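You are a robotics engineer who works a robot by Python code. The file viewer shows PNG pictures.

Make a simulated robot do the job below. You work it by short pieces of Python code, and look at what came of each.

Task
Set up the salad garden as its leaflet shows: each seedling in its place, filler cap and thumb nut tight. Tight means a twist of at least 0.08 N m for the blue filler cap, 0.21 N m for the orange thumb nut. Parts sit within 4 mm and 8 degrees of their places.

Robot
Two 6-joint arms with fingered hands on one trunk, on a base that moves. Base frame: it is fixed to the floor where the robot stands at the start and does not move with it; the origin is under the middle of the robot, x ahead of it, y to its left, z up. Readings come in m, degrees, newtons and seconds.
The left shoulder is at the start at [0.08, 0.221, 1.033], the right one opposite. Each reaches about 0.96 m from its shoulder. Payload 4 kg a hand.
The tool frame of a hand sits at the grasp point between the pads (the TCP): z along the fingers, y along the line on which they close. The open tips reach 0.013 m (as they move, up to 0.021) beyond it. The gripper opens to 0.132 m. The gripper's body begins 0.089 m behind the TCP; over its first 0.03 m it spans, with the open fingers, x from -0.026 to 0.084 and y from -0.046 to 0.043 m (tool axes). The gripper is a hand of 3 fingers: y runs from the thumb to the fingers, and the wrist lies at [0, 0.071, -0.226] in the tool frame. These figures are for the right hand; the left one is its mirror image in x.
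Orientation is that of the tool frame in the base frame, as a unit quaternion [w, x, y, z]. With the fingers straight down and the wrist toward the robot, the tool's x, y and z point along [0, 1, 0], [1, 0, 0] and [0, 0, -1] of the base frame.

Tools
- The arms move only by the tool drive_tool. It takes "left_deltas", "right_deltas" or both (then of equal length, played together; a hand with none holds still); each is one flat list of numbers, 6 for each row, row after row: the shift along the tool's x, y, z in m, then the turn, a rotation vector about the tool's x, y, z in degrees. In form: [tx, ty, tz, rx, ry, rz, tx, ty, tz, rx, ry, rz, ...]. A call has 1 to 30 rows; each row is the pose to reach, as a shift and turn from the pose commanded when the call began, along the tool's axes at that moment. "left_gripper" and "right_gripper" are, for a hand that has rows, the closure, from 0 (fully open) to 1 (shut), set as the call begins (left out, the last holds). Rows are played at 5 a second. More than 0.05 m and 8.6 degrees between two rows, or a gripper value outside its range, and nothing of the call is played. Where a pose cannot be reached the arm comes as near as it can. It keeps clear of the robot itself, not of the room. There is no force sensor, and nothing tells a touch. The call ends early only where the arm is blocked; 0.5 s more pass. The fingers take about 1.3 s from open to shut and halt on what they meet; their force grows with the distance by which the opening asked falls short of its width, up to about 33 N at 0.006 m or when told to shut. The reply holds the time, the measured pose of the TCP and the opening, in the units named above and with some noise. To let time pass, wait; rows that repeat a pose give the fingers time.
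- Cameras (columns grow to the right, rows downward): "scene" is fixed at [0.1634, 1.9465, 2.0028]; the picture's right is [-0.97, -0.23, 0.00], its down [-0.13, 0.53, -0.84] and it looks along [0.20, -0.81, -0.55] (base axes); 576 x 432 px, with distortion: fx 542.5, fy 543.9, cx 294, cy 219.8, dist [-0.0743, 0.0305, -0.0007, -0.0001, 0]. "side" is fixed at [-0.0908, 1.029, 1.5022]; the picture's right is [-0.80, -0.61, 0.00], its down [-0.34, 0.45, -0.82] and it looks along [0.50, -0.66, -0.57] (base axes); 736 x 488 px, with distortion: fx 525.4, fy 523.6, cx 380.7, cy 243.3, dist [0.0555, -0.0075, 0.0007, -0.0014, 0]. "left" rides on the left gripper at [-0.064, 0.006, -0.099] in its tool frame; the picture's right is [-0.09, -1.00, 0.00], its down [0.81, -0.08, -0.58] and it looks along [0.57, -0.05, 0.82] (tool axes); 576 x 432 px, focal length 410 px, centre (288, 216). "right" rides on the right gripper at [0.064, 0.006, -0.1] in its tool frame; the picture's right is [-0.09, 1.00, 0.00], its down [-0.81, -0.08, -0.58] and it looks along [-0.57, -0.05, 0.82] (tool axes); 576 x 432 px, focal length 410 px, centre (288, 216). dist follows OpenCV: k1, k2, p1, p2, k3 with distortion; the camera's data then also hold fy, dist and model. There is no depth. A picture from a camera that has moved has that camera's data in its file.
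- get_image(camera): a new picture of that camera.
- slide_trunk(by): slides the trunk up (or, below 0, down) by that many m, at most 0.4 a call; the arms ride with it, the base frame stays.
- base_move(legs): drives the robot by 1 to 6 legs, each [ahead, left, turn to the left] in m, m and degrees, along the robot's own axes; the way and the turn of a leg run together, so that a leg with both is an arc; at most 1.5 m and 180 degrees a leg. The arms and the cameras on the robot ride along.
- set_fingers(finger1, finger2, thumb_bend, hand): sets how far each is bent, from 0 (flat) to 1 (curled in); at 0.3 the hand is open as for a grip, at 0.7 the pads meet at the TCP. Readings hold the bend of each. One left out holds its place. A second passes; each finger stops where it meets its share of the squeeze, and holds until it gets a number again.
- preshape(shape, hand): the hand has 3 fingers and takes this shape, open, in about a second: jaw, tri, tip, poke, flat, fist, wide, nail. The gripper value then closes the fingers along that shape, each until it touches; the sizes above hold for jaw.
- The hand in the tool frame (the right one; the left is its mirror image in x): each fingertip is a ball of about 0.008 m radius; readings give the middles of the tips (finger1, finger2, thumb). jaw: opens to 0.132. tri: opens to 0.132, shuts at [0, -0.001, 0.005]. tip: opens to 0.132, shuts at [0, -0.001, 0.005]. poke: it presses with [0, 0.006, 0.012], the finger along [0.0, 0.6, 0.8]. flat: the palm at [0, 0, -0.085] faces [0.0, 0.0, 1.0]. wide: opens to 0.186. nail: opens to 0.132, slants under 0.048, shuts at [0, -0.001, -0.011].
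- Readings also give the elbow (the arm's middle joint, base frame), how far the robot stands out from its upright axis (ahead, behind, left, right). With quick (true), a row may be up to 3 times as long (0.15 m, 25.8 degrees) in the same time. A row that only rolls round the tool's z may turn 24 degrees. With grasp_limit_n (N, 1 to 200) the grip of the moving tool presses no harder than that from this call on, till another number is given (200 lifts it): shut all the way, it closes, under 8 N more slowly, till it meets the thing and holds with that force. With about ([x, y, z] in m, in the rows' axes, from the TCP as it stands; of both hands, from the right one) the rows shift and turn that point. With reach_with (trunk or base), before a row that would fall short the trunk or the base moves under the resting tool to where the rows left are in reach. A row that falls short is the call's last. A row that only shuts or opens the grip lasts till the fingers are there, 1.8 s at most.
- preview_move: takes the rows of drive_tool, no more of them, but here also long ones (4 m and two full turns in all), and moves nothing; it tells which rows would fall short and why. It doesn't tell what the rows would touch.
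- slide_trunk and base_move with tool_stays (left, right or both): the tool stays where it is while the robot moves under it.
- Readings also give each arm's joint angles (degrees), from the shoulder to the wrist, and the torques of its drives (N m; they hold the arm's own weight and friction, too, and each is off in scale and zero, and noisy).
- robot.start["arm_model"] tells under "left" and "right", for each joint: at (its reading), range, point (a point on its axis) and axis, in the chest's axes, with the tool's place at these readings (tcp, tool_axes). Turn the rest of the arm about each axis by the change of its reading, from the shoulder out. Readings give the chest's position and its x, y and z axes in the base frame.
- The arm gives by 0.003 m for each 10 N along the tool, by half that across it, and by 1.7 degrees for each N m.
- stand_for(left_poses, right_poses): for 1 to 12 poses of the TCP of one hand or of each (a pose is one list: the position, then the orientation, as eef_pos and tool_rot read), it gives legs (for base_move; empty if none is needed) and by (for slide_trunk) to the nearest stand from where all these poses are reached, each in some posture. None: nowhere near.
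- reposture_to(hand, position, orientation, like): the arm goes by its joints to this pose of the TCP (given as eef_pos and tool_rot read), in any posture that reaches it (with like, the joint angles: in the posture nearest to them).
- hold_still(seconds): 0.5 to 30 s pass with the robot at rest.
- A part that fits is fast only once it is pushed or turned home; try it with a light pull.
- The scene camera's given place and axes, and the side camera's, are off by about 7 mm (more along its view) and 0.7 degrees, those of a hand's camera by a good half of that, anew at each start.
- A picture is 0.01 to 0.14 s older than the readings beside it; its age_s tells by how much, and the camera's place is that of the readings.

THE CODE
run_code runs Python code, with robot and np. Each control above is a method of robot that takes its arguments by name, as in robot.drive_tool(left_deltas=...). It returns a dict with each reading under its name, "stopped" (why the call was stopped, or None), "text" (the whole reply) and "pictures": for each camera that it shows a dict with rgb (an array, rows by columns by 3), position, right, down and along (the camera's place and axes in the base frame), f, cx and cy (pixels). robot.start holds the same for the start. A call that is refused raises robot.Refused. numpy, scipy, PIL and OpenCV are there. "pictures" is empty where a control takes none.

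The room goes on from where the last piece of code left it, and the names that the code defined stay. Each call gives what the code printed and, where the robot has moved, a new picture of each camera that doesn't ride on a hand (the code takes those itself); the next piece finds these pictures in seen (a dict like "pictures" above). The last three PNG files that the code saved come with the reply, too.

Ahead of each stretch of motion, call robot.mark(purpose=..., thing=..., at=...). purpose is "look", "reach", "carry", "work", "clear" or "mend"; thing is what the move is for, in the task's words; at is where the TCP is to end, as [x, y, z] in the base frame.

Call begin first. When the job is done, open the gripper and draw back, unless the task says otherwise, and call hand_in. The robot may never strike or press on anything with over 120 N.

Request:
begin()

```text
The code runs in /workdir/runs/start0.
clock: 0.0
left_eef_pos: [0.2804, 0.4286, 0.5028]
left_tool_rot: [-0.004, 0.685, 0.685, 0.248]
left_opening: 0.1319
left_shape: jaw
left_bend: [0.3, 0.3, 0.3]
left_fingertips: [[-0.0114, 0.0738, 0.0051], [0.0118, 0.0749, 0.0051], [-0.0004, -0.0745, 0.004]]
left_joint angles: [33.2, -22.9, 0.0, 128.0, -28.3, -110.6, -34.8]
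left_joint torques: [-0.02, 1.05, -0.12, 7.93, -0.39, 0.03, 0.06]
left_elbow: [-0.0111, 0.1607, 0.6725]
right_eef_pos: [0.2735, -0.2031, 1.0776]
right_tool_rot: [0.0, 0.707, 0.707, 0.0]
right_opening: 0.1316
right_shape: jaw
right_bend: [0.3, 0.3, 0.3]
right_fingertips: [[0.0118, 0.0733, 0.0045], [-0.0122, 0.0747, 0.0052], [-0.0004, -0.0746, 0.0038]]
right_joint angles: [-3.8, 75.6, 0.0, 129.4, -2.7, 115.0, 1.8]
right_joint torques: [-0.6, 18.0, 2.07, -1.8, -0.29, -0.34, -0.05]
right_elbow: [0.4514, -0.1948, 0.9783]
trunk travel left (down, up): [-0.286, 0.554]
robot x, y, heading: [-0.0015, -0.0005, -0.1]
stands out: [0.524, 0.29, 0.447, 0.297]
chest position: [0.0022, 0.0011, 1.0331]
chest axes: [[1.0, 0.0, -0.0018], [0.0, 1.0, -0.0002], [0.0018, 0.0002, 1.0]]
at 0 s; pictures: scene, side
```

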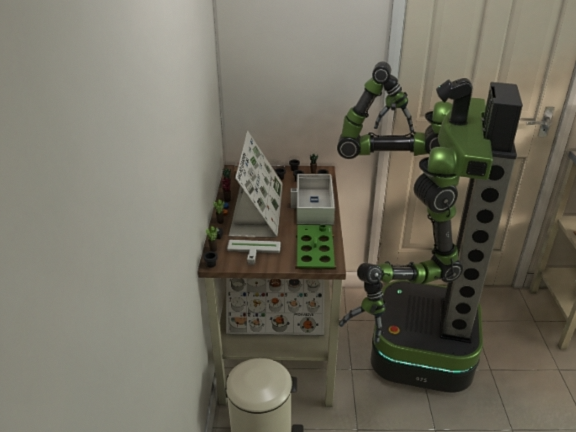

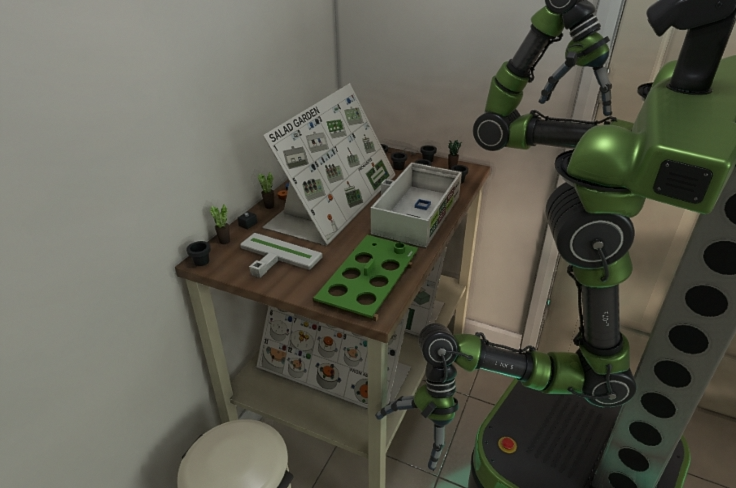

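```python
import numpy as np, cv2, json
from PIL import Image
print(robot.start.keys())
for k,v in robot.start.items():
    if k not in('pictures','text'): print(k, v)
P=robot.start['pictures']
for k,v in P.items():
    print(k,{a:b for a,b in v.items() if a!='rgb'}, v['rgb'].shape)
def save(name,img,s=1,box=None):
    im=Image.fromarray(np.asarray(img).astype(np.uint8))
    if box: im=im.crop(box)
    if s!=1: im=im.resize((int(im.width*s),int(im.height*s)),Image.LANCZOS)
    im.save(name)
save('scene_z.png',P['scene']['rgb'],5,(180,110,380,350))
save('side_z.png',P['side']['rgb'],3.5,(160,70,510,420))
r=robot.get_image(camera='right'); print(r.keys())
```

```text
dict_keys(['stopped', 'text', 'clock', 'left_eef_pos', 'left_tool_rot', 'left_opening', 'left_shape', 'left_bend', 'left_fingertips', 'left_joint angles', 'left_joint torques', 'left_elbow', 'right_eef_pos', 'right_tool_rot', 'right_opening', 'right_shape', 'right_bend', 'right_fingertips', 'right_joint angles', 'right_joint torques', 'right_elbow', 'trunk travel left (down, up)', 'robot x, y, heading', 'stands out', 'chest position', 'chest axes', 'pictures', 'arm_model'])
stopped None
clock 0.0
left_eef_pos [0.2804, 0.4286, 0.5028]
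left_tool_rot [-0.004, 0.685, 0.685, 0.248]
left_opening 0.1319
left_shape jaw
left_bend [0.3, 0.3, 0.3]
left_fingertips [[-0.0114, 0.0738, 0.0051], [0.0118, 0.0749, 0.0051], [-0.0004, -0.0745, 0.004]]
left_joint angles [33.2, -22.9, 0.0, 128.0, -28.3, -110.6, -34.8]
left_joint torques [-0.02, 1.05, -0.12, 7.93, -0.39, 0.03, 0.06]
left_elbow [-0.0111, 0.1607, 0.6725]
right_eef_pos [0.2735, -0.2031, 1.0776]
right_tool_rot [0.0, 0.707, 0.707, 0.0]
right_opening 0.1316
right_shape jaw
right_bend [0.3, 0.3, 0.3]
right_fingertips [[0.0118, 0.0733, 0.0045], [-0.0122, 0.0747, 0.0052], [-0.0004, -0.0746, 0.0038]]
right_joint angles [-3.8, 75.6, 0.0, 129.4, -2.7, 115.0, 1.8]
right_joint torques [-0.6, 18.0, 2.07, -1.8, -0.29, -0.34, -0.05]
right_elbow [0.4514, -0.1948, 0.9783]
trunk travel left (down, up) [-0.286, 0.554]
robot x, y, heading [-0.0015, -0.0005, -0.1]
stands out [0.524, 0.29, 0.447, 0.297]
chest position [0.0022, 0.0011, 1.0331]
chest axes [[1.0, 0.0, -0.0018], [0.0, 1.0, -0.0002], [0.0018, 0.0002, 1.0]]
arm_model {'left': {'at': [33.18, -22.9, 0.0, 127.99, -28.3, -110.58, -34.82], 'range': [[-107.0, 107.0], [-66.0, 124.0], [0.0, 0.0], [2.0, 147.0], [-164.0, 164.0], [-115.0, 115.0], [-172.0, 172.0]], 'point': [[0.078, 0.2206, 0.1039], [0.0781, 0.2206, 0.0003], [0.0417, 0.1967, -0.1034], [-0.0141, 0.16, -0.3601], [0.0827, 0.2232, -0.368], [0.2705, 0.3461, -0.3071], [0.2463, 0.3673, -0.3692]], 'axis': [[-0.0018, -0.0002, 1.0], [0.5473, -0.837, 0.0008], [0.0, 0.0, 0.0], [0.5473, -0.837, 0.0008], [-0.8076, -0.5283, -0.262], [0.586, -0.6693, -0.4567], [0.3456, -0.3034, 0.888]], 'slides': [False, False, False, False, False, False, False], 'tcp': [0.2801, 0.4282, -0.5286], 'tool_axes': [[-0.0626, 0.9367, 0.3444], [0.9394, -0.0613, 0.3373], [0.3371, 0.3446, -0.8761]]}, 'right':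 {'at': [-3.84, 75.64, 0.0, 129.42, -2.71, 115.01, 1.8], 'range': [[-107.0, 107.0], [-66.0, 124.0], [0.0, 0.0], [2.0, 147.0], [-164.0, 164.0], [-115.0, 115.0], [-172.0, 172.0]], 'point': [[0.078, -0.221, 0.1038], [0.0781, -0.221, 0.0002], [0.1869, -0.2137, -0.0275], [0.4501, -0.1961, -0.0553], [0.4379, -0.1969, 0.0599], [0.3392, -0.2035, 0.2704], [0.2944, -0.2035, 0.2166]], 'axis': [[0.0018, 0.0002, -1.0], [0.0669, -0.9978, -0.0001], [0.0, 0.0, 0.0], [0.0669, -0.9978, -0.0001], [-0.4243, -0.0285, 0.9051], [0.0241, -0.9995, -0.0202], [-0.6409, 0.0, -0.7677]], 'slides': [False, False, False, False, False, False, False], 'tcp': [0.2691, -0.2035, 0.0446], 'tool_axes': [[-0.0001, 1.0, 0.0001], [1.0, 0.0001, 0.0025], [0.0025, 0.0001, -1.0]]}}
scene {'position': array([0.1634, 1.9465, 2.0028]), 'right': array([-0.9722, -0.2343,  0.    ]), 'down': array([-0.1288,  0.5344, -0.8354]), 'along': array([ 0.1957, -0.8121, -0.5497]), 'f': 542.5, 'cx': 294.0, 'cy': 219.8, 'fy': 543.9, 'dist': array([-0.0743,  0.0305, -0.0007, -0.0001,  0.    ]), 'model': 'radial', 'age_s': 0.063} (432, 576, 3)
right {'position': array([ 0.2794, -0.1393,  1.1766]), 'right': array([ 9.956e-01, -9.410e-02, -8.000e-04]), 'down': array([-0.0765, -0.8141,  0.5757]), 'along': array([-0.0549, -0.573 , -0.8177]), 'f': 410.2, 'cx': 288.0, 'cy': 216.0, 'age_s': 0.037} (432, 576, 3)
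left {'position': array([0.2585, 0.3342, 0.5708]), 'right': array([-0.931 , -0.0254, -0.3643]), 'down': array([-0.3129,  0.5695,  0.7601]), 'along': array([ 0.1881,  0.8216, -0.5381]), 'f': 410.2, 'cx': 288.0, 'cy': 216.0, 'age_s': 0.048} (432, 576, 3)
side {'position': array([-0.0908,  1.029 ,  1.5022]), 'right': array([-0.7957, -0.6057,  0.    ]), 'down': array([-0.3437,  0.4514, -0.8235]), 'along': array([ 0.4988, -0.6552, -0.5674]), 'f': 525.4, 'cx': 380.7, 'cy': 243.3, 'fy': 523.6, 'dist': array([ 0.0555, -0.0075,  0.0007, -0.0014,  0.    ]), 'model': 'radial', 'age_s': 0.106} (488, 736, 3)
dict_keys(['stopped', 'text', 'taken', 'pictures'])
at 0 s; pictures: scene_z.png, side_z.png
```

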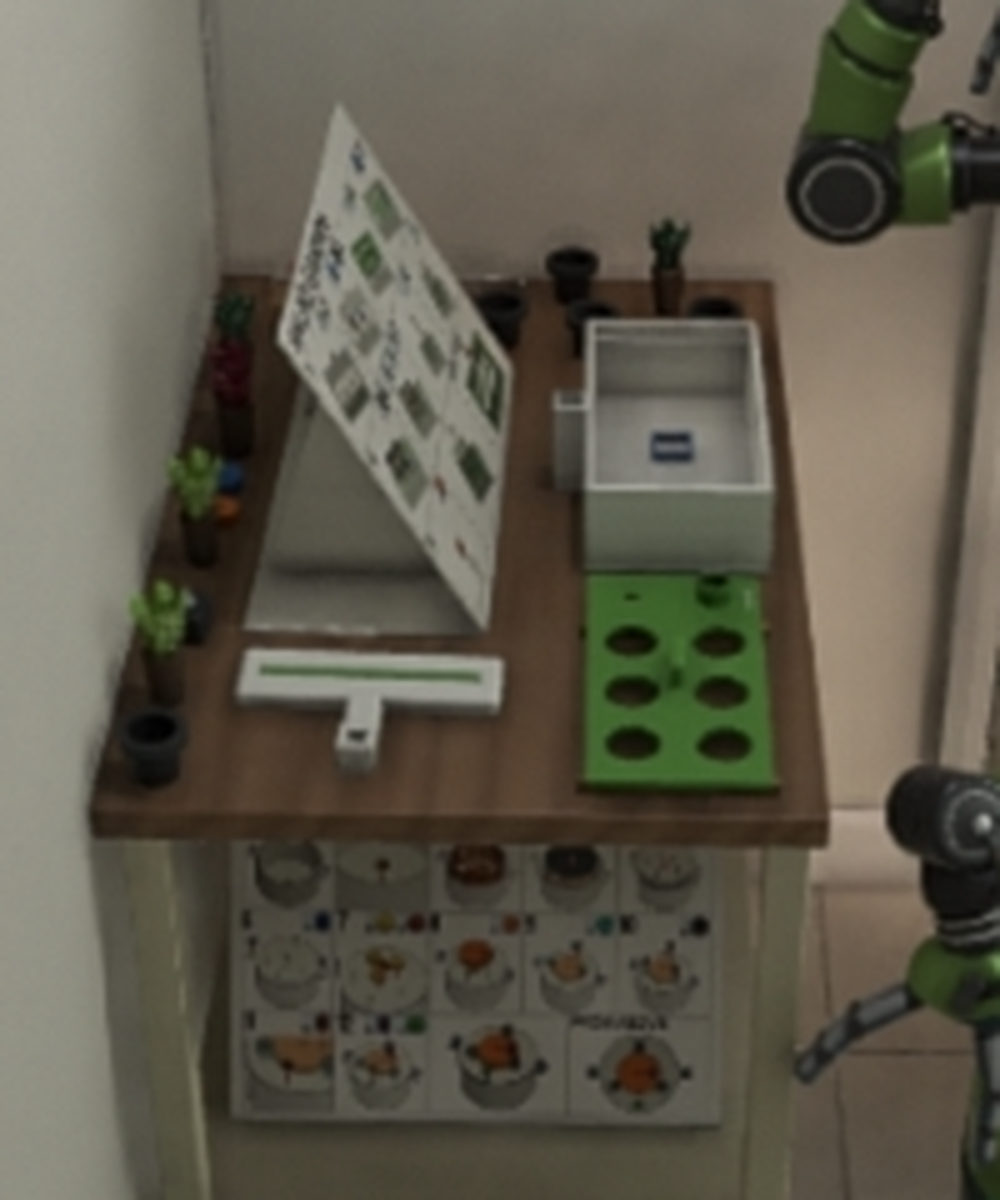

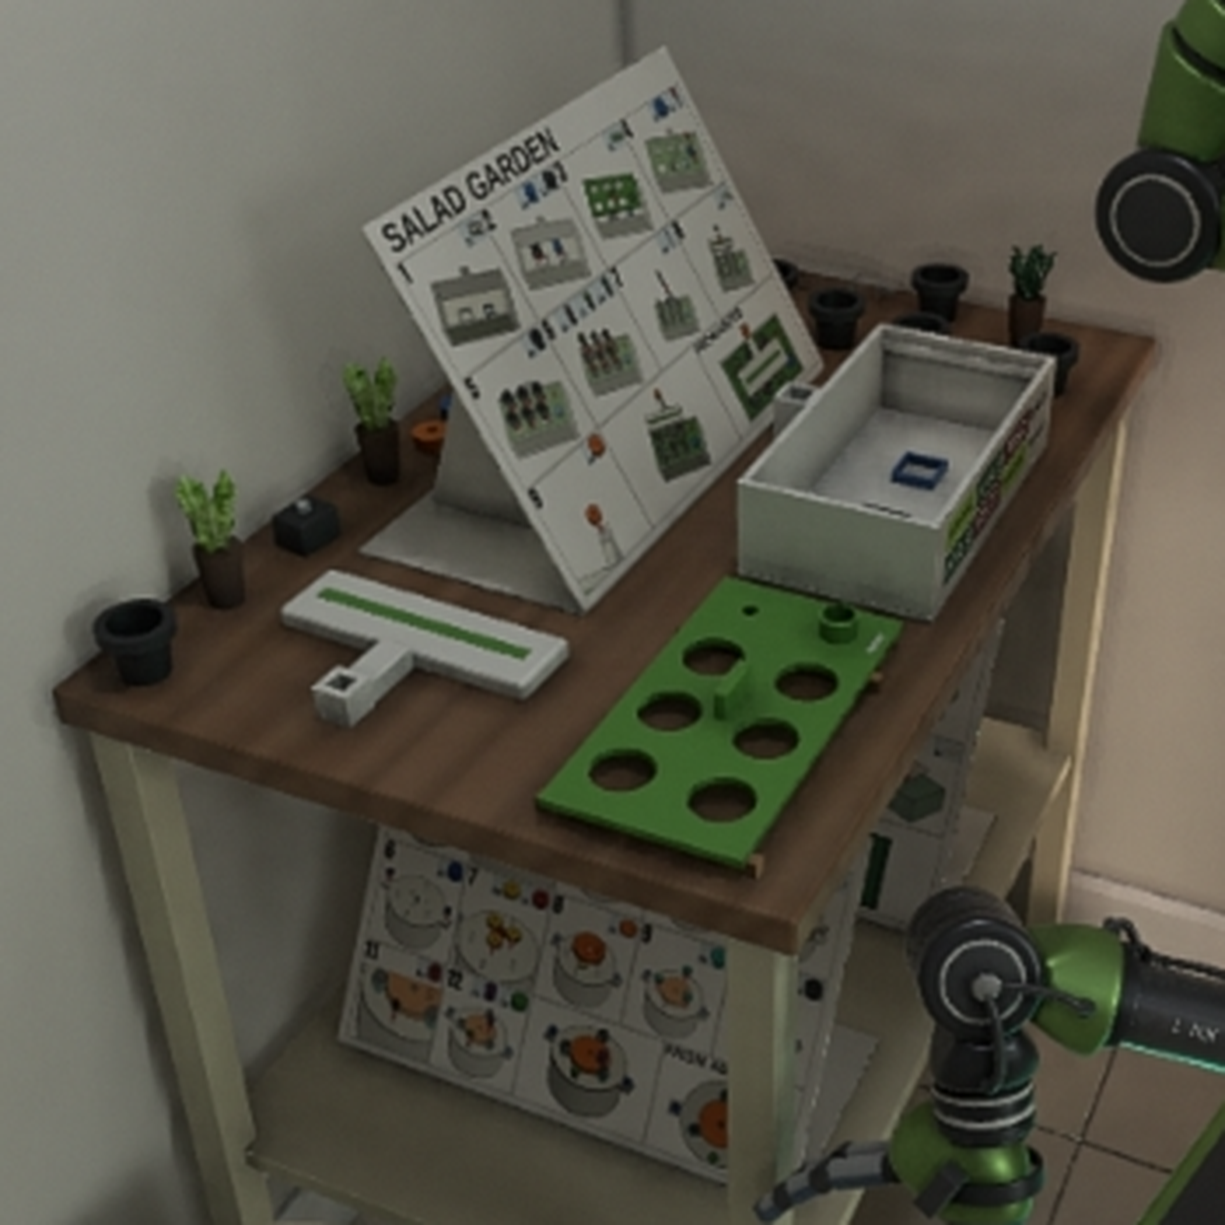

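```python
save('r0.png',P['right']['rgb'],1.5)
save('l0.png',P['left']['rgb'],1.5)
# average multiple side images
def avg(cam,n=8):
    ims=[];
    for i in range(n):
        p=robot.get_image(camera=cam)['pictures'][cam]; ims.append(p['rgb'].astype(float))
    q=dict(p); q['rgb']=np.mean(ims,0); return q
S0=avg('side',12); C0=avg('scene',12)
save('side_leaf.png',S0['rgb'],8,(255,75,405,255))
print(robot.get_image(camera='side')['text'])
```

```text
taken
at 0 s; pictures: r0.png, l0.png, side_leaf.png
```

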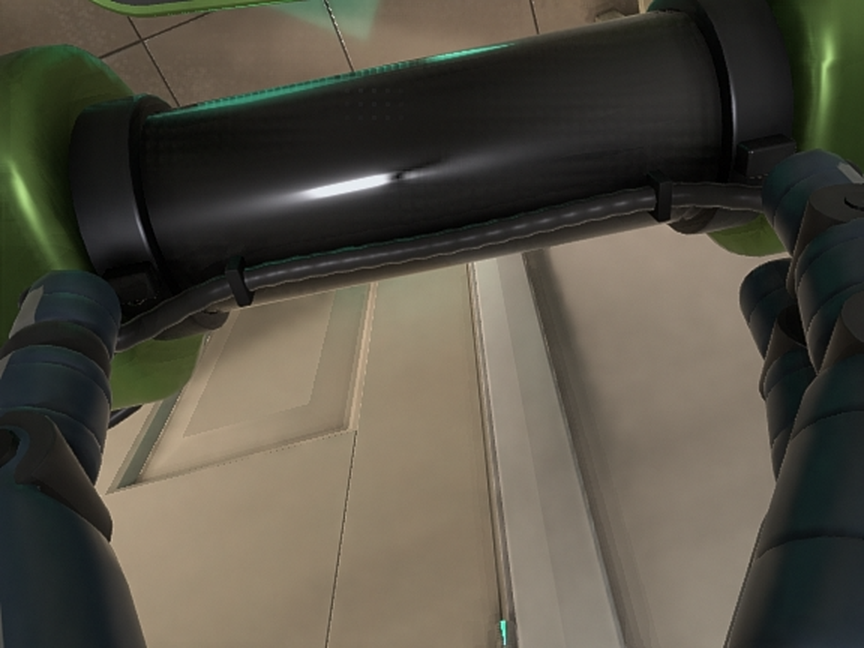

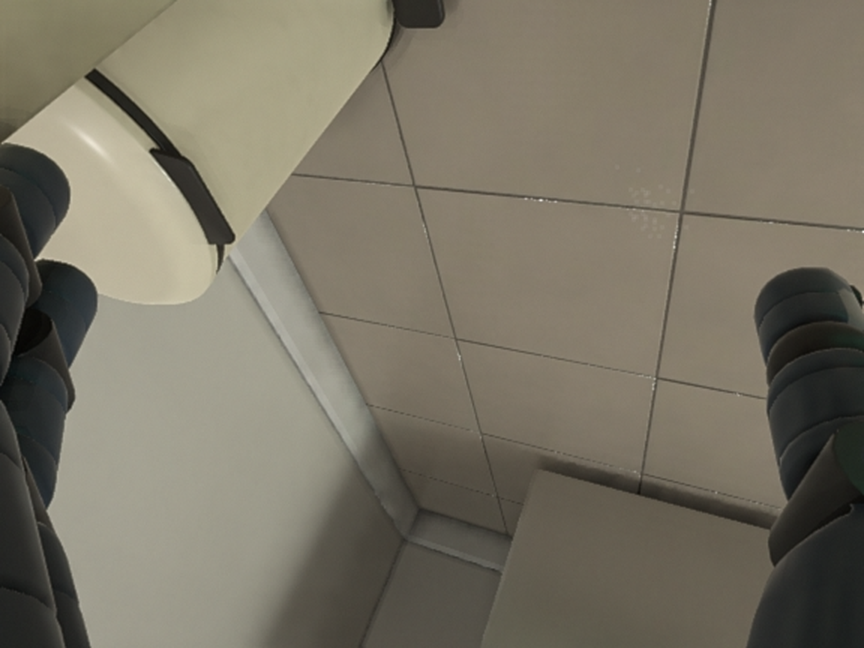

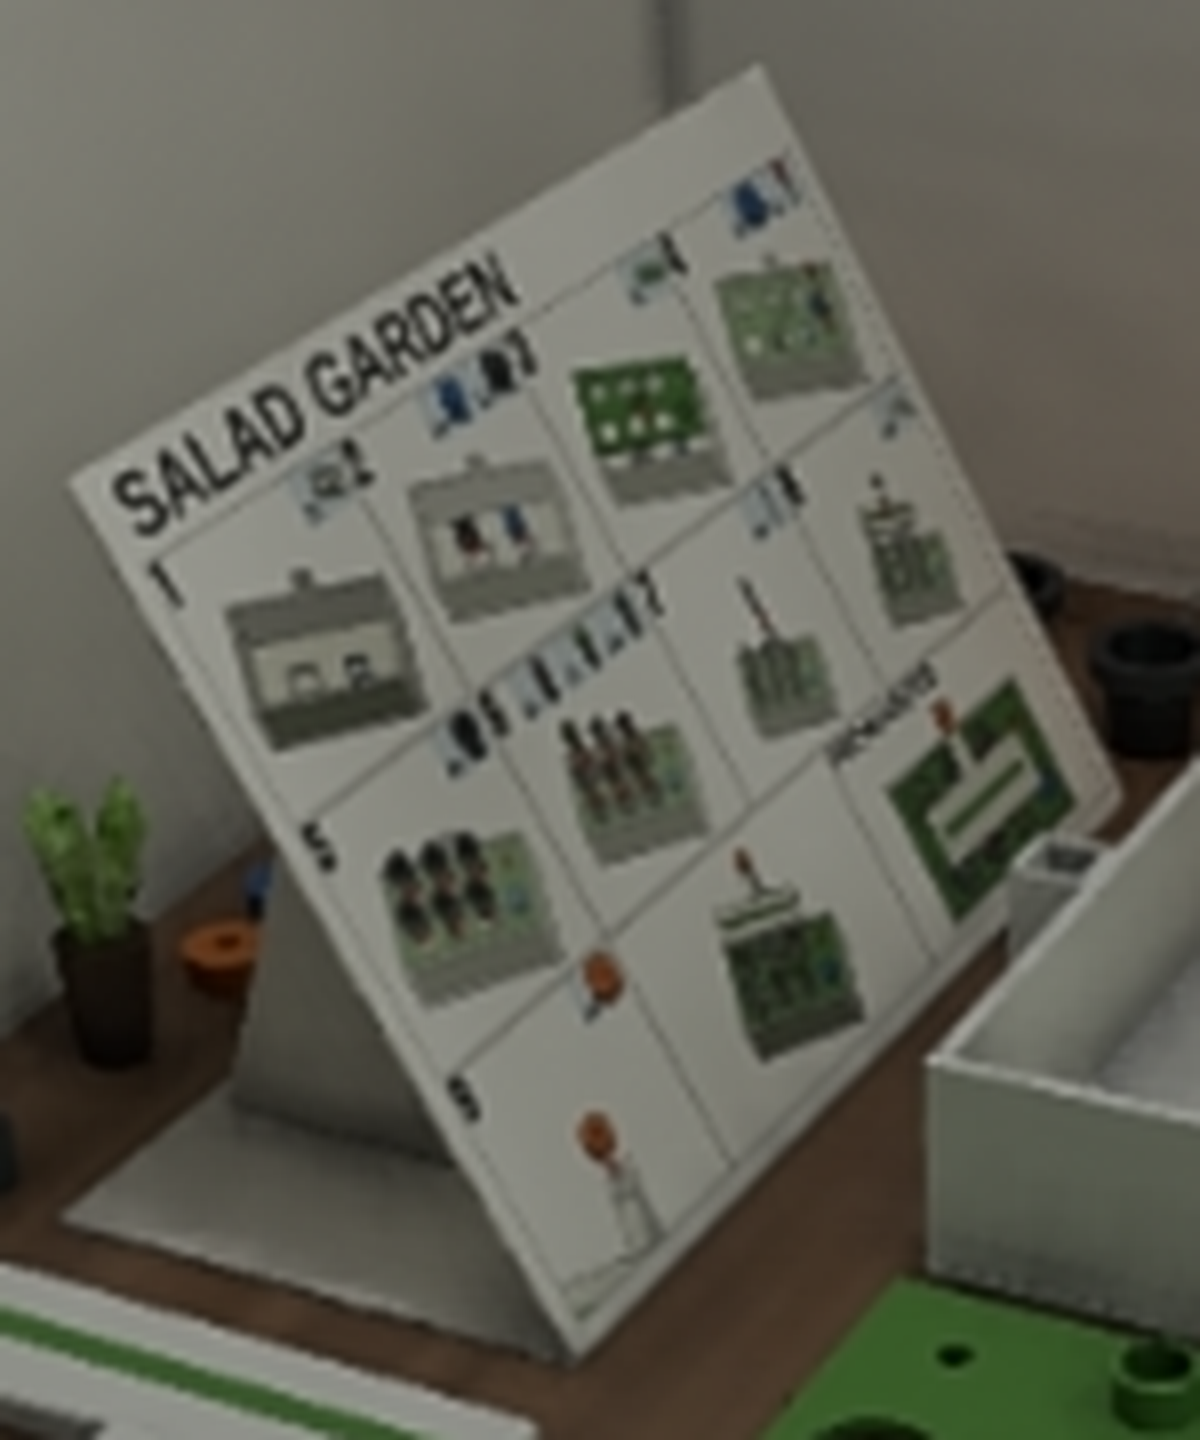

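```python
from scipy.spatial.transform import Rotation as Rot
def camK(c):
    return np.array([[c['f'],0,c['cx']],[0,c.get('fy',c['f']),c['cy']],[0,0,1.]]), np.array(c.get('dist',np.zeros(5)),float)
def camR(c):
    R=np.array([c['right'],c['down'],c['along']],float)
    u,s,vt=np.linalg.svd(R); return u@vt
def ray(c,uv):
    K,d=camK(c)
    p=cv2.undistortPoints(np.array([[uv]],float),K,d)[0,0]
    v=camR(c).T@np.array([p[0],p[1],1.]); return np.array(c['position'],float),v/np.linalg.norm(v)
def proj(c,X):
    K,d=camK(c); X=np.atleast_2d(np.array(X,float))
    Y=(X-np.array(c['position']))@camR(c).T
    p,_=cv2.projectPoints(Y,np.zeros(3),np.zeros(3),K,d); p=p[:,0]
    return p[0] if len(p)==1 else p
def onz(c,uv,z):
    o,v=ray(c,uv); return o+v*(z-o[2])/v[2]
def tri(*obs):
    A=np.zeros((3,3));b=np.zeros(3);rs=[]
    for c,uv in obs:
        o,v=ray(c,uv); M=np.eye(3)-np.outer(v,v); A+=M;b+=M@o; rs.append((o,M))
    X=np.linalg.solve(A,b); return X,[round(float(np.linalg.norm(M@(X-o))),4) for o,M in rs]
np.set_printoptions(precision=4,suppress=True,linewidth=150)
sc=lambda x,y:(180+x/5-0.5,110+y/5-0.5)
sd=lambda x,y:(160+x/3.5-0.5,70+y/3.5-0.5)
pts={'tab_farleft':((92,815),(53,690)),'tab_nearleft':((828,822),(795,922)),'tab_nearright':((772,282),(1157,338)),
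'leaf_topL':((279,341),(362,228)),'leaf_topR':((338,102),(665,45)),'leaf_botL':((486,630),(585,610)),'leaf_botR':((513,372),(823,372)),'leaf_back':((246,628),(360,551)),
'tank_farL':((586,488),(740,482)),'tank_nearL':((772,488),(941,527)),'tank_nearR':((755,321),(1053,357)),'tank_farR':((588,321),(880,325)),
'deck_farL':((582,782),(538,798)),'deck_nearL':((777,783),(750,860)),'potA':((153,730),(134,618)),'lampsock':((357,735),(341,681)),'nut':((226,506),(430,432)),'pump':((190,598),(305,505))}
for k,(a,b) in pts.items(): print(k,tri((C0,sc(*a)),(S0,sd(*b))))
```

```text
tab_farleft (array([0.854 , 0.5526, 0.7809]), [0.0016, 0.0016])
tab_nearleft (array([0.3402, 0.4437, 0.7889]), [0.0036, 0.0036])
tab_nearright (array([ 0.5134, -0.3066,  0.8049]), [0.0052, 0.0052])
leaf_topL (array([0.7763, 0.3156, 1.044 ]), [0.0033, 0.0033])
leaf_topR (array([ 0.8587, -0.0802,  1.048 ]), [0.0071, 0.0071])
leaf_botL (array([0.6307, 0.2918, 0.7976]), [0.0017, 0.0017])
leaf_botR (array([ 0.7093, -0.0911,  0.8002]), [0.0053, 0.0053])
leaf_back (array([0.8151, 0.326 , 0.7916]), [0.0025, 0.0025])
tank_farL (array([0.5754, 0.191 , 0.8721]), [0.0031, 0.0031])
tank_nearL (array([0.4324, 0.1638, 0.8767]), [0.0029, 0.0029])
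tank_nearR (array([ 0.4913, -0.08  ,  0.8852]), [0.0056, 0.0056])
tank_farR (array([ 0.6338, -0.0611,  0.877 ]), [0.0055, 0.0055])
deck_farL (array([0.5148, 0.4603, 0.8023]), [0.0008, 0.0008])
deck_nearL (array([0.3789, 0.434 , 0.8078]), [0.0021, 0.0021])
potA (array([0.8211, 0.5049, 0.8264]), [0.0004, 0.0004])
lampsock (array([0.6825, 0.4589, 0.812 ]), [0.0002, 0.0002])
nut (array([0.8771, 0.1944, 0.8114]), [0.0042, 0.0042])
pump (array([0.8553, 0.3361, 0.82  ]), [0.0025, 0.0025])
at 0 s; pictures: none, as the robot has not moved
```

```python
save('scene_full.png',C0['rgb'],2.5)
save('side_full.png',S0['rgb'],2)
AM=robot.start['arm_model']
def fk(h,q,full=False):
    m=AM[h]; T=np.eye(4); pts=[]; axs=[]
    for i in range(7):
        p=np.array(m['point'][i]); a=np.array(m['axis'][i])
        pts.append(T[:3,:3]@p+T[:3,3]); axs.append(T[:3,:3]@a)
        if i==2: continue
        a=a/np.linalg.norm(a)
        R=Rot.from_rotvec(a*np.radians(q[i]-m['at'][i])).as_matrix()
        Ti=np.eye(4);Ti[:3,:3]=R;Ti[:3,3]=p-R@p; T=T@Ti
    R0=np.array(m['tool_axes']).T
    u,s,vt=np.linalg.svd(R0);R0=u@vt
    p=T[:3,:3]@np.array(m['tcp'])+T[:3,3]; R=T[:3,:3]@R0
    return (p,R,np.array(pts),np.array(axs)) if full else (p,R)
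for h in('left','right'):
    p,R,pts,axs=fk(h,[0,0,0,90,0,0,0],True); print(h,p,'\n',R,'\n',pts,'\n',axs)
    print('wrist in tool',R.T@(pts[5]-p),R.T@(pts[6]-p),R.T@axs[6])
```

```text
left [ 0.677   0.2207 -0.3207] 
 [[-0.     -0.6443  0.7648]
 [ 1.     -0.0001 -0.0001]
 [ 0.0001  0.7648  0.6443]] 
 [[ 0.078   0.2206  0.1039]
 [ 0.0781  0.2207  0.0003]
 [ 0.0784  0.2207 -0.1122]
 [ 0.1168  0.2208 -0.3746]
 [ 0.2263  0.2207 -0.4123]
 [ 0.4589  0.2207 -0.4119]
 [ 0.5288  0.2207 -0.4118]] 
 [[-0.0018 -0.0002  1.    ]
 [ 0.     -1.0001 -0.0002]
 [ 0.      0.      0.    ]
 [ 0.     -1.0001 -0.0002]
 [-1.      0.     -0.0019]
 [-0.     -1.     -0.0001]
 [-1.     -0.     -0.002 ]]
wrist in tool [-0.      0.0707 -0.2256] [-0.      0.0258 -0.172 ] [ 0.      0.6428 -0.7661]
right [ 0.677  -0.221  -0.3207] 
 [[ 0.0001 -0.6443  0.7648]
 [ 1.     -0.     -0.0001]
 [ 0.0001  0.7648  0.6443]] 
 [[ 0.078  -0.221   0.1038]
 [ 0.0781 -0.221   0.0002]
 [ 0.0783 -0.221  -0.1123]
 [ 0.1168 -0.221  -0.3747]
 [ 0.2263 -0.2209 -0.4125]
 [ 0.4589 -0.2209 -0.412 ]
 [ 0.5289 -0.2209 -0.4118]] 
 [[ 0.0018  0.0002 -1.    ]
 [-0.0001 -1.     -0.0002]
 [ 0.      0.      0.    ]
 [-0.0001 -1.     -0.0002]
 [ 1.     -0.      0.0018]
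 [-0.0001 -1.     -0.0002]
 [ 1.0001 -0.0001  0.002 ]]
wrist in tool [ 0.      0.0707 -0.2256] [ 0.      0.0257 -0.1719] [-0.     -0.6428  0.7661]
at 0 s; pictures: scene_full.png, side_full.png
```

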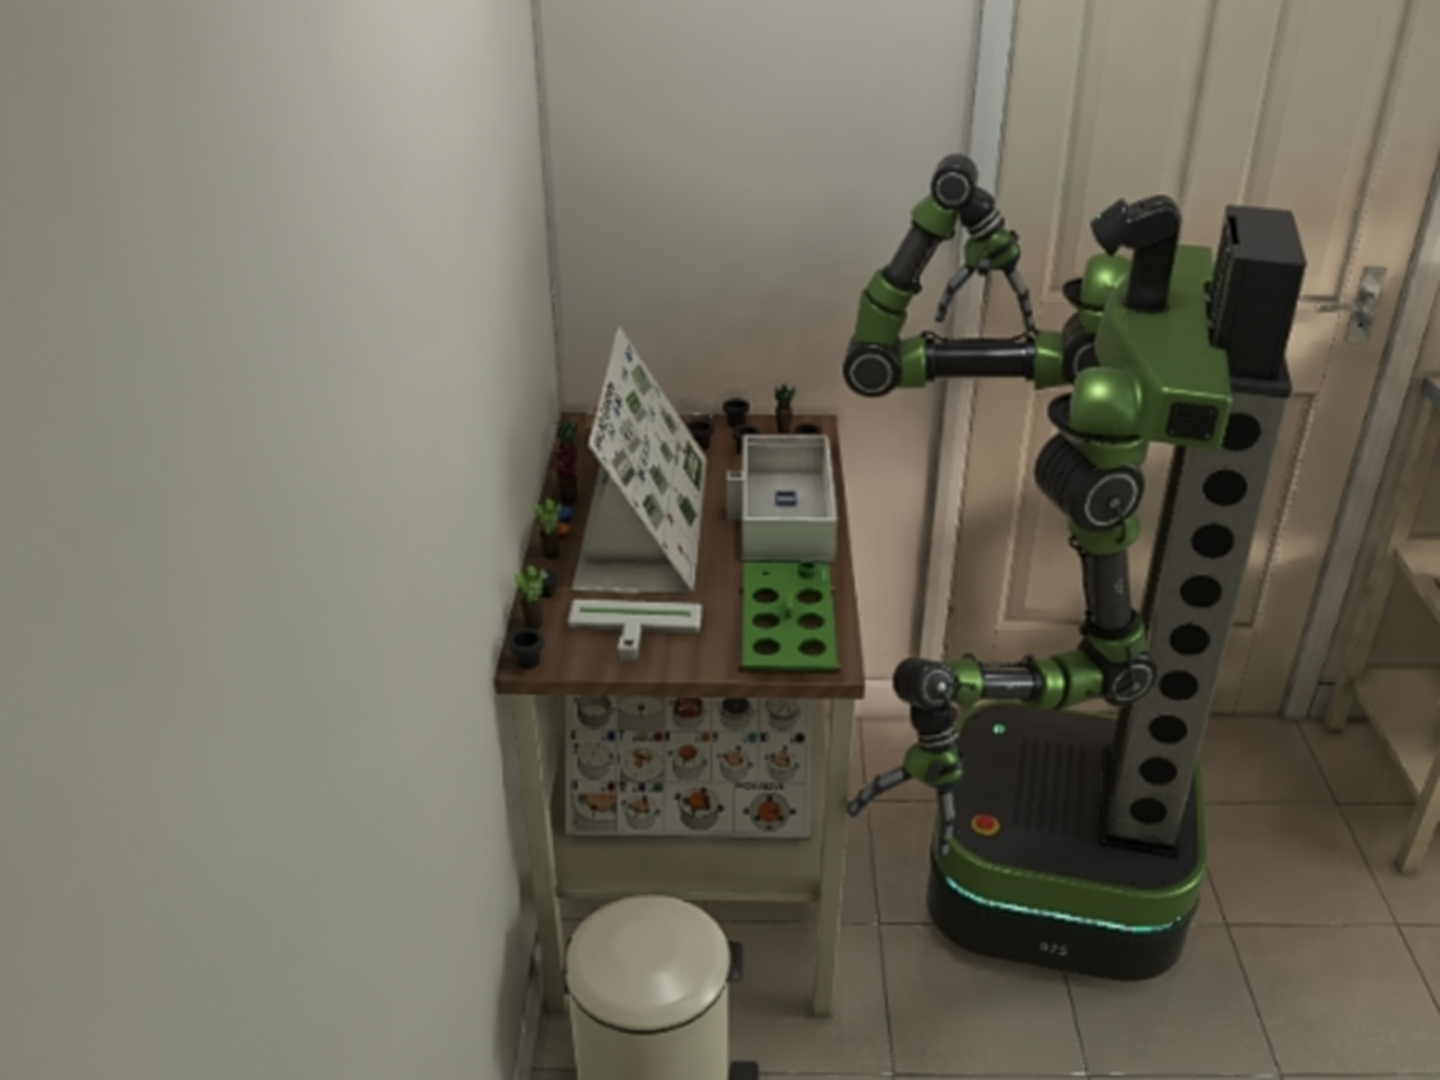

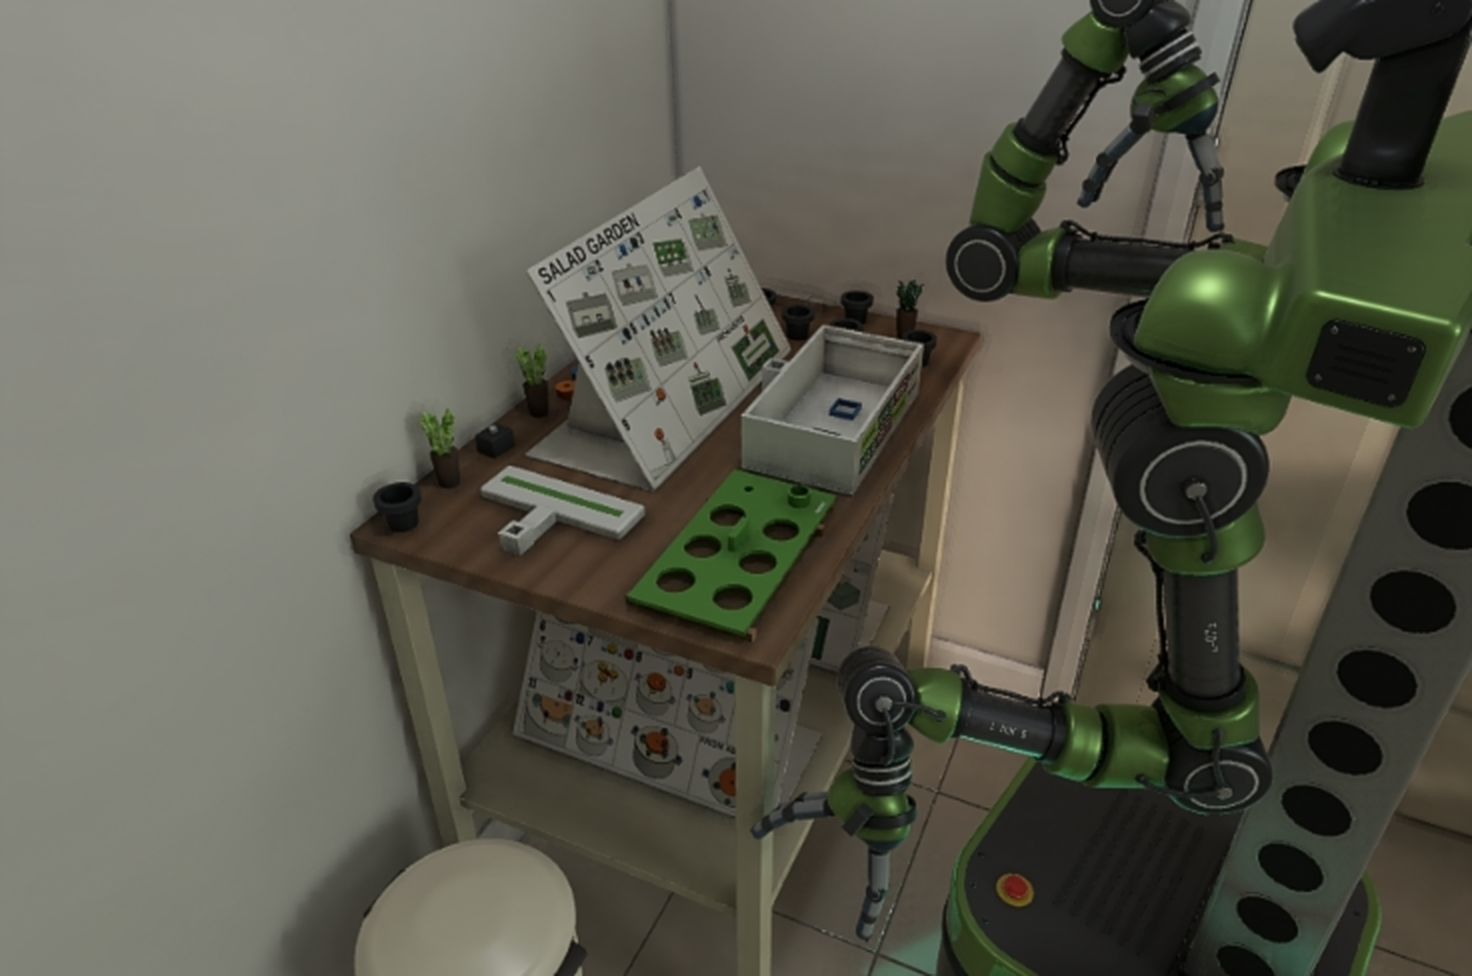

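```python
f=lambda x,y,s:(x/s-0.5,y/s-0.5)
for p in [(870,716),(1000,716),(1290,716)]: print('wall floor',onz(C0,f(*p,2.5),0))
print('side wall floor',onz(S0,f(940,668,2),0),onz(S0,f(1040,697,2),0))
for p in [(556,1010),(822,1015)]: print('leg',onz(C0,f(*p,2.5),0))
# corner line
o1,v1=ray(C0,f(552,250,2.5));o2,v2=ray(S0,f(676,120,2))
t=np.linalg.solve(np.array([v1[:2],-v2[:2]]).T,o2[:2]-o1[:2]);print('corner',o1+t[0]*v1,o2+t[1]*v2)
print('bin',tri((C0,f(650,955,2.5)),(S0,f(465,920,2))))
for h in('left','right'):
    p,R,pts,axs=fk(h,robot.start[h+'_joint angles'],True)
    cp=np.array(robot.start['chest position']);CA=np.array(robot.start['chest axes']).T
    W=pts@CA.T+cp
    print(h,W[[1,3,5]],CA@p+cp)
    print(proj(C0,W[[1,3,5]])*2.5+1.25,proj(S0,W[[1,3,5]])*2+1)
```

```text
wall floor [ 0.4215 -0.4214  0.    ]
wall floor [ 0.1331 -0.4896  0.    ]
wall floor [-0.5189 -0.6409  0.    ]
side wall floor [ 0.5569 -0.4118  0.    ] [ 0.3639 -0.4601  0.    ]
leg [0.8406 0.5109 0.    ]
leg [0.3769 0.4093 0.    ]
corner [ 1.0209 -0.2125  1.1282] [ 1.0209 -0.2125  1.0465]
bin (array([0.6079, 0.6661, 0.4045]), [0.0076, 0.0076])
left [[ 0.0803  0.2217  1.0332]
 [-0.0125  0.161   0.673 ]
 [ 0.2721  0.3472  0.7255]] [0.2812 0.4293 0.504 ]
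[[1077.5595  479.3616]
 [1106.3284  663.6005]
 [ 916.2771  683.8083]] [[1186.5324  443.3112]
 [1219.2693  747.4046]
 [ 884.8389  691.1658]]
right [[ 0.0803 -0.2199  1.0332]
 [ 0.4522 -0.1953  0.9768]
 [ 0.3422 -0.2025  1.3028]] [ 0.2714 -0.2025  1.0772]
[[1084.6392  350.562 ]
 [ 863.0451  364.0201]
 [ 941.3942  184.6053]] [[1327.7377  272.962 ]
 [1000.5596  252.423 ]
 [1139.4765  -18.8515]]
at 0 s; pictures: none, as the robot has not moved
```

```python
from scipy.optimize import least_squares
from scipy.spatial.transform import Slerp
TH=np.radians(12.6)
RT=Rot.from_euler('z',TH).as_matrix()   # table frame (u,v,z) -> base
W2T=lambda p:np.asarray(p)@RT
T2W=lambda p:np.asarray(p)@RT.T
b,_=tri((C0,f(985,823,2.5)),(S0,f(1015,888,2)));print('estop',b)
for p in [(935,850),(945,780),(965,712),(1000,885),(1100,905),(1200,870)]: print('base',onz(C0,f(*p,2.5),b[2]-0.02))
for p in [(950,930),(962,860),(1030,765)]: print('base s',onz(S0,f(*p,2),b[2]-0.02))
print('shelf',tri((C0,f(556,893,2.5)),(S0,f(462,800,2))))
for k,(a,b) in pts.items() if isinstance(pts,dict) else []: pass
IDX=[0,1,3,4,5,6]
LIM=np.array(AM['left']['range'])
def ik(h,p,R,q0,lim=True):
    # p,R in chest frame
    q0=np.array(q0,float)
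    def res(x):
        q=np.zeros(7);q[IDX]=x;pp,RR=fk(h,q)
        return np.r_[(pp-p),0.2*Rot.from_matrix(RR@R.T).as_rotvec()]
    lo,hi=LIM[IDX,0],LIM[IDX,1]
    s=least_squares(res,np.clip(q0[IDX],lo+.01,hi-.01),bounds=(lo,hi),xtol=1e-8,ftol=1e-8,x_scale=50,max_nfev=60)
    q=np.zeros(7);q[IDX]=s.x;return q,np.linalg.norm(s.fun)
import time
t=time.time();print(ik('left',np.array([.5,.2,-.4]),np.array([[0,-1,0],[-1,0,0],[0,0,-1.]]).T,[0,0,0,90,0,-50,150]),time.time()-t)
```

```text
estop [0.1453 0.1888 0.3208]
base [0.2189 0.2589 0.3008]
base [0.2216 0.0802 0.3008]
base [ 0.205  -0.1201  0.3008]
base [0.1034 0.3143 0.3008]
base [-0.0615  0.3215  0.3008]
base [-0.2268  0.2042  0.3008]
base s [0.1921 0.2725 0.3008]
base s [0.2281 0.174  0.3008]
base s [ 0.2265 -0.0282  0.3008]
shelf (array([0.8115, 0.521 , 0.3241]), [0.0022, 0.0022])
(array([ -0.0116,   3.8908,   0.    , 126.6205,   4.7271, -90.0377, 172.    ]), np.float64(0.0360468830664594)) 0.17884039878845215
at 0 s; pictures: none, as the robot has not moved
```

```python
def Rx(a):a=np.radians(a);c,s=np.cos(a),np.sin(a);return np.array([[1,0,0],[0,c,-s],[0,s,c]])
def Ry(a):a=np.radians(a);c,s=np.cos(a),np.sin(a);return np.array([[c,0,s],[0,1,0],[-s,0,c]])
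def Rz(a):a=np.radians(a);c,s=np.cos(a),np.sin(a);return np.array([[c,-s,0],[s,c,0],[0,0,1]])
SG={'left':1,'right':-1}
UA=np.array([0.0387,0,-0.3749]);FA=np.array([0.3421,0,-0.0373]);WT=np.array([0,0.0707,-0.2256])
RTOOL=np.array([[0,-0.6443,0.7648],[1,0,0],[0,0.7648,0.6443]]);u_,s_,vt_=np.linalg.svd(RTOOL);RTOOL=u_@vt_
def afk(h,q):
    s=SG[h];S=np.array([0.078,0.221*s,0])
    R1=Rz(s*q[0])@Ry(-q[1]);E=S+R1@UA
    R2=R1@Ry(-(q[3]-90));F=E+R2@np.array([0.1095,0,-0.0375]);W=E+R2@FA
    R5=R2@Rx(-s*q[4]);R=R5@Ry(-q[5])@Rx(-s*q[6])@RTOOL
    return dict(S=S,E=E,F=F,W=W,R=R,p=W-R@WT,a6=R5[:,1],a4=R2[:,1])
wrap=lambda a:(a+180)%360-180
def aik(h,p,R):
    s=SG[h];S=np.array([0.078,0.221*s,0]);W=p+R@WT;d=W-S;out=[]
    l1=np.linalg.norm(UA);l2=np.linalg.norm(FA);a1=np.degrees(np.arctan2(UA[2],UA[0]));a2=np.degrees(np.arctan2(FA[2],FA[0]))
    D=np.linalg.norm(d)
    if D>l1+l2-1e-4 or D<0.1: return out
    for sg in(1,-1):
        yaw=np.degrees(np.arctan2(sg*d[1],sg*d[0]));r=sg*np.hypot(d[0],d[1])
        g=np.degrees(np.arccos((D*D-l1*l1-l2*l2)/(2*l1*l2)))
        b=np.degrees(np.arccos((D*D+l1*l1-l2*l2)/(2*l1*D)))
        q2=wrap(np.degrees(np.arctan2(d[2],r))-b-a1);q4=g-(a2-a1)+90
        R2=Rz(yaw)@Ry(-q2-(q4-90));M=R2.T@R@RTOOL.T
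        bb=np.degrees(np.arccos(np.clip(M[0,0],-1,1)));aa=np.degrees(np.arctan2(M[1,0],-M[2,0]));cc=np.degrees(np.arctan2(M[0,1],M[0,2]))
        for A,B,Cc in((aa,bb,cc),(aa+180,-bb,cc+180)):
            out.append(np.array([s*yaw,q2,0,q4,wrap(-s*A),-B,wrap(-s*Cc)]))
    return out
def marg(q): return np.min(np.minimum(q-LIM[:,0],LIM[:,1]-q)[IDX])
for h in SG:
    q=np.array(robot.start[h+'_joint angles']);a=afk(h,q);p,R=fk(h,q)
    print(a['p']-p,np.degrees(Rot.from_matrix(a['R']@R.T).magnitude()),q,[x.round(1) for x in aik(h,a['p'],a['R'])])
def q2R(q): return Rot.from_quat([q[1],q[2],q[3],q[0]]).as_matrix()
def R2q(R): x=Rot.from_matrix(R).as_quat();return [float(x[3]),float(x[0]),float(x[1]),float(x[2])]
# environment in table frame: oriented boxes (centre, half, R)
ENV={}
def box(lo,hi): lo=np.array(lo,float);hi=np.array(hi,float);return ((lo+hi)/2,(hi-lo)/2,np.eye(3))
ENV['table']=box([0.428,-0.42,0.755],[0.955,0.36,0.79])
ENV['legL']=box([0.44,0.30,0],[0.485,0.345,0.76]);ENV['legR']=box([0.44,-0.40,0],[0.485,-0.355,0.76])
ENV['back']=box([0.96,-1,0],[1.2,2,3]);ENV['rwall']=box([-1,-0.7,0],[1.2,-0.45,3])
ENV['leaf']=(np.array([0.751,-0.055,0.921]),np.array([0.003,0.205,0.146]),Ry(30))
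ENV['tank']=box([0.455,-0.195,0.79],[0.605,0.065,0.878])
def sdbox(Pn,b):
    d=np.abs((Pn-b[0])@b[2])-b[1];return np.linalg.norm(np.maximum(d,0),axis=1)+np.minimum(d.max(1),0)
def seg(a,b,r,n): return np.c_[np.linspace(a,b,n),np.full(n,r)]
def handsph(h,op=0.132):
    s=-SG[h];t=op/2+0.008;L=[]
    L.append(seg(WT,[0,0.026,-0.172],0.04,3));L.append(seg([0,0.02,-0.165],[0,0,-0.125],0.043,2))
    L.append(np.array([[s*0.064,0.006,-0.108,0.022],[s*0.04,0.006,-0.12,0.02]]))
    k=min(0.066,0.04+t*0.35)
    for x,sy in((0.012,1),(-0.012,1),(0,-1)):
        L.append(seg([x,sy*0.03,-0.095],[x,sy*k,-0.045],0.014,4));L.append(seg([x,sy*k,-0.045],[x,sy*t,0.005],0.009,5))
    return np.vstack(L)
def body(h,q,chest,op=0.132):
    a=afk(h,q);cp,CR=chest
    L=[seg(a['S'],a['E'],0.06,6),seg(a['E']-0.03*a['a4'],a['E']+0.03*a['a4'],0.058,2),seg(a['E'],a['F'],0.048,3),seg(a['F'],a['W'],0.042,9),seg(a['W']-0.02*a['a6'],a['W']+0.02*a['a6'],0.04,2)]
    H=handsph(h,op);H=np.c_[H[:,:3]@a['R'].T+a['p'],H[:,3]]
    B=np.vstack(L+[H]);B[:,:3]=B[:,:3]@CR.T+cp;return B
def clear(h,q,chest,op=0.132,skip=()):
    B=body(h,q,chest,op);best=(9,None,None)
    for k,b in ENV.items():
        if k in skip: continue
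        d=sdbox(B[:,:3],b)-B[:,3];i=d.argmin()
        if d[i]<best[0]:best=(round(float(d[i]),3),k,int(i))
    return best
def chestof(r): 
    A=np.array(r['chest axes']).T;u,s,vt=np.linalg.svd(A);return W2T(np.array(r['chest position'])),RT.T@(u@vt)
def sols(h,p,R,chest): return [q for q in aik(h,chest[1].T@(np.array(p)-chest[0]),chest[1].T@R) if marg(q)>=0]
ch=chestof(robot.start)
for h in SG: print(h,clear(h,np.array(robot.start[h+'_joint angles']),ch),W2T(robot.start[h+'_eef_pos']))
```

```text
[-0.0001  0.0006 -0.0003] 0.03461099980174564 [  33.2  -22.9    0.   128.   -28.3 -110.6  -34.8] [array([  33.2,  -22.9,    0. ,  128. ,  -28.3, -110.6,  -34.8]), array([ 33.2, -22.9,   0. , 128. , 151.7, 110.6, 145.2]), array([-146.8,  -96.5,    0. ,  128. ,   51.1,  -34.7,  110.4]), array([-146.8,  -96.5,    0. ,  128. , -128.9,   34.7,  -69.6])]
[-0.0001 -0.     -0.0002] 0.014443375424258414 [ -3.8  75.6   0.  129.4  -2.7 115.    1.8] [array([  -3.8,   75.6,    0. ,  129.4,  177.3, -115. , -178.2]), array([ -3.8,  75.6,   0. , 129.4,  -2.7, 115. ,   1.8]), array([ 176.2,  163.9,    0. ,  129.4, -177.4, -106.7,    3.7]), array([ 176.2,  163.9,    0. ,  129.4,    2.6,  106.7, -176.3])]
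left (-0.004, 'legL', 46) [0.3671 0.3571 0.5028]
right (0.071, 'tank', 7) [ 0.2226 -0.2579  1.0776]
at 0 s; pictures: none, as the robot has not moved
```

```python
def ori(az,tilt=0,tdir=0):
    # tool down, tool y toward azimuth az (table frame, deg); hand leans (its back end goes) toward azimuth tdir by tilt
    y=np.array([np.cos(np.radians(az)),np.sin(np.radians(az)),0]);z=np.array([0,0,-1.]);R=np.array([np.cross(y,z),y,z]).T
    ax=np.array([-np.sin(np.radians(tdir)),np.cos(np.radians(tdir)),0])
    return Rot.from_rotvec(ax*np.radians(tilt)).as_matrix()@R
CAMT={}
for h in SG:
    R=q2R(robot.start[h+'_tool_rot']);c=P[h]
    CAMT[h]=(R.T@(c['position']-np.array(robot.start[h+'_eef_pos'])),R.T@camR(c).T);print(h,CAMT[h])
def mkcam(h,p,R):
    t,Rc=CAMT[h];Rw=RT@R@Rc
    return dict(position=T2W(np.array(p)+R@t),right=Rw[:,0],down=Rw[:,1],along=Rw[:,2],f=410.2,cx=288.,cy=216.)
def lookpose(h,cpos,tgt,up=(0,0,1)):
    a=np.array(tgt,float)-cpos;a/=np.linalg.norm(a);d=np.array(up,float);d=d-a*(d@a);d/=np.linalg.norm(d)
    Rw=np.array([np.cross(d,a),d,a]).T;t,Rc=CAMT[h];R=Rw@Rc.T;return np.array(cpos)-R@t,R
chUp=(ch[0]+[0,0,0.38],ch[1])
p,R=lookpose('right',np.array([0.27,-0.10,1.06]),[0.58,-0.06,0.87]);print(p,R)
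for q in sols('right',p,R,chUp): print(q.round(0),clear('right',q,chUp))
c=mkcam('right',p,R);print(proj(c,T2W([[0.455,-0.195,0.79],[0.455,0.065,0.79],[0.455,0.065,0.878],[0.825,0.14,1.045],[0.825,-0.26,1.045]])))
q0=np.array(robot.start['right_joint angles'])
for q1 in sols('right',p,R,chUp):
    print('path')
    for s in np.linspace(0,1,9):
        q=q0+(q1-q0)*s;print(chUp[1]@afk('right',q)['p']+chUp[0],clear('right',q,chUp))
```

```text
left (array([-0.0636,  0.0079, -0.0995]), array([[-0.0923,  0.815 ,  0.5721],
       [-0.9957, -0.0752, -0.0535],
       [-0.0006, -0.5746,  0.8185]]))
right (array([ 0.0638,  0.0059, -0.099 ]), array([[-0.0941, -0.8141, -0.573 ],
       [ 0.9956, -0.0765, -0.0549],
       [ 0.0008, -0.5757,  0.8177]]))
[ 0.3675 -0.0872  0.9949] [[-0.893  -0.2133  0.3963]
 [-0.2101  0.9763  0.052 ]
 [-0.398  -0.0369 -0.9166]]
[[119.2882  13.1778]
 [470.2273  53.9808]
 [501.1503 141.0006]
 [423.8159 451.07  ]
 [ 83.4493 449.7144]]
at 0 s; pictures: none, as the robot has not moved
```

```python
for dz in (0.3,0.38,0.45,0.52):
  chUp=(ch[0]+[0,0,dz],ch[1])
  for cp_,tg in (([0.27,-0.10,1.06],[0.58,-0.06,0.87]),([0.30,-0.15,1.03],[0.58,-0.06,0.87]),([0.30,-0.25,1.03],[0.58,-0.06,0.87])):
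    p,R=lookpose('right',np.array(cp_),tg)
    print(dz,cp_,[q.round(0).tolist() for q in aik('right',chUp[1].T@(p-chUp[0]),chUp[1].T@R)[:2]])
```

```text
0.3 [0.27, -0.1, 1.06] [[-54.0, 3.0, 0.0, 137.0, -62.0, -124.0, -97.0], [-54.0, 3.0, 0.0, 137.0, 118.0, 124.0, 83.0]]
0.3 [0.3, -0.15, 1.03] [[-44.0, -4.0, 0.0, 138.0, -48.0, -107.0, -99.0], [-44.0, -4.0, 0.0, 138.0, 132.0, 107.0, 81.0]]
0.3 [0.3, -0.25, 1.03] [[-21.0, -14.0, 0.0, 147.0, -23.0, -88.0, -119.0], [-21.0, -14.0, 0.0, 147.0, 157.0, 88.0, 61.0]]
0.38 [0.27, -0.1, 1.06] [[-54.0, -5.0, 0.0, 130.0, -54.0, -115.0, -82.0], [-54.0, -5.0, 0.0, 130.0, 126.0, 115.0, 98.0]]
0.38 [0.3, -0.15, 1.03] [[-44.0, -11.0, 0.0, 130.0, -46.0, -96.0, -87.0], [-44.0, -11.0, 0.0, 130.0, 134.0, 96.0, 93.0]]
0.38 [0.3, -0.25, 1.03] [[-21.0, -21.0, 0.0, 138.0, -24.0, -72.0, -112.0], [-21.0, -21.0, 0.0, 138.0, 156.0, 72.0, 68.0]]
0.45 [0.27, -0.1, 1.06] [[-54.0, -9.0, 0.0, 121.0, -50.0, -107.0, -71.0], [-54.0, -9.0, 0.0, 121.0, 130.0, 107.0, 109.0]]
0.45 [0.3, -0.15, 1.03] [[-44.0, -14.0, 0.0, 120.0, -46.0, -88.0, -78.0], [-44.0, -14.0, 0.0, 120.0, 134.0, 88.0, 102.0]]
0.45 [0.3, -0.25, 1.03] [[-21.0, -24.0, 0.0, 128.0, -27.0, -60.0, -106.0], [-21.0, -24.0, 0.0, 128.0, 153.0, 60.0, 74.0]]
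0.52 [0.27, -0.1, 1.06] [[-54.0, -11.0, 0.0, 111.0, -48.0, -100.0, -62.0], [-54.0, -11.0, 0.0, 111.0, 132.0, 100.0, 118.0]]
0.52 [0.3, -0.15, 1.03] [[-44.0, -15.0, 0.0, 109.0, -47.0, -79.0, -70.0], [-44.0, -15.0, 0.0, 109.0, 133.0, 79.0, 110.0]]
0.52 [0.3, -0.25, 1.03] [[-21.0, -24.0, 0.0, 116.0, -31.0, -50.0, -99.0], [-21.0, -24.0, 0.0, 116.0, 149.0, 50.0, 81.0]]
at 0 s; pictures: none, as the robot has not moved
```

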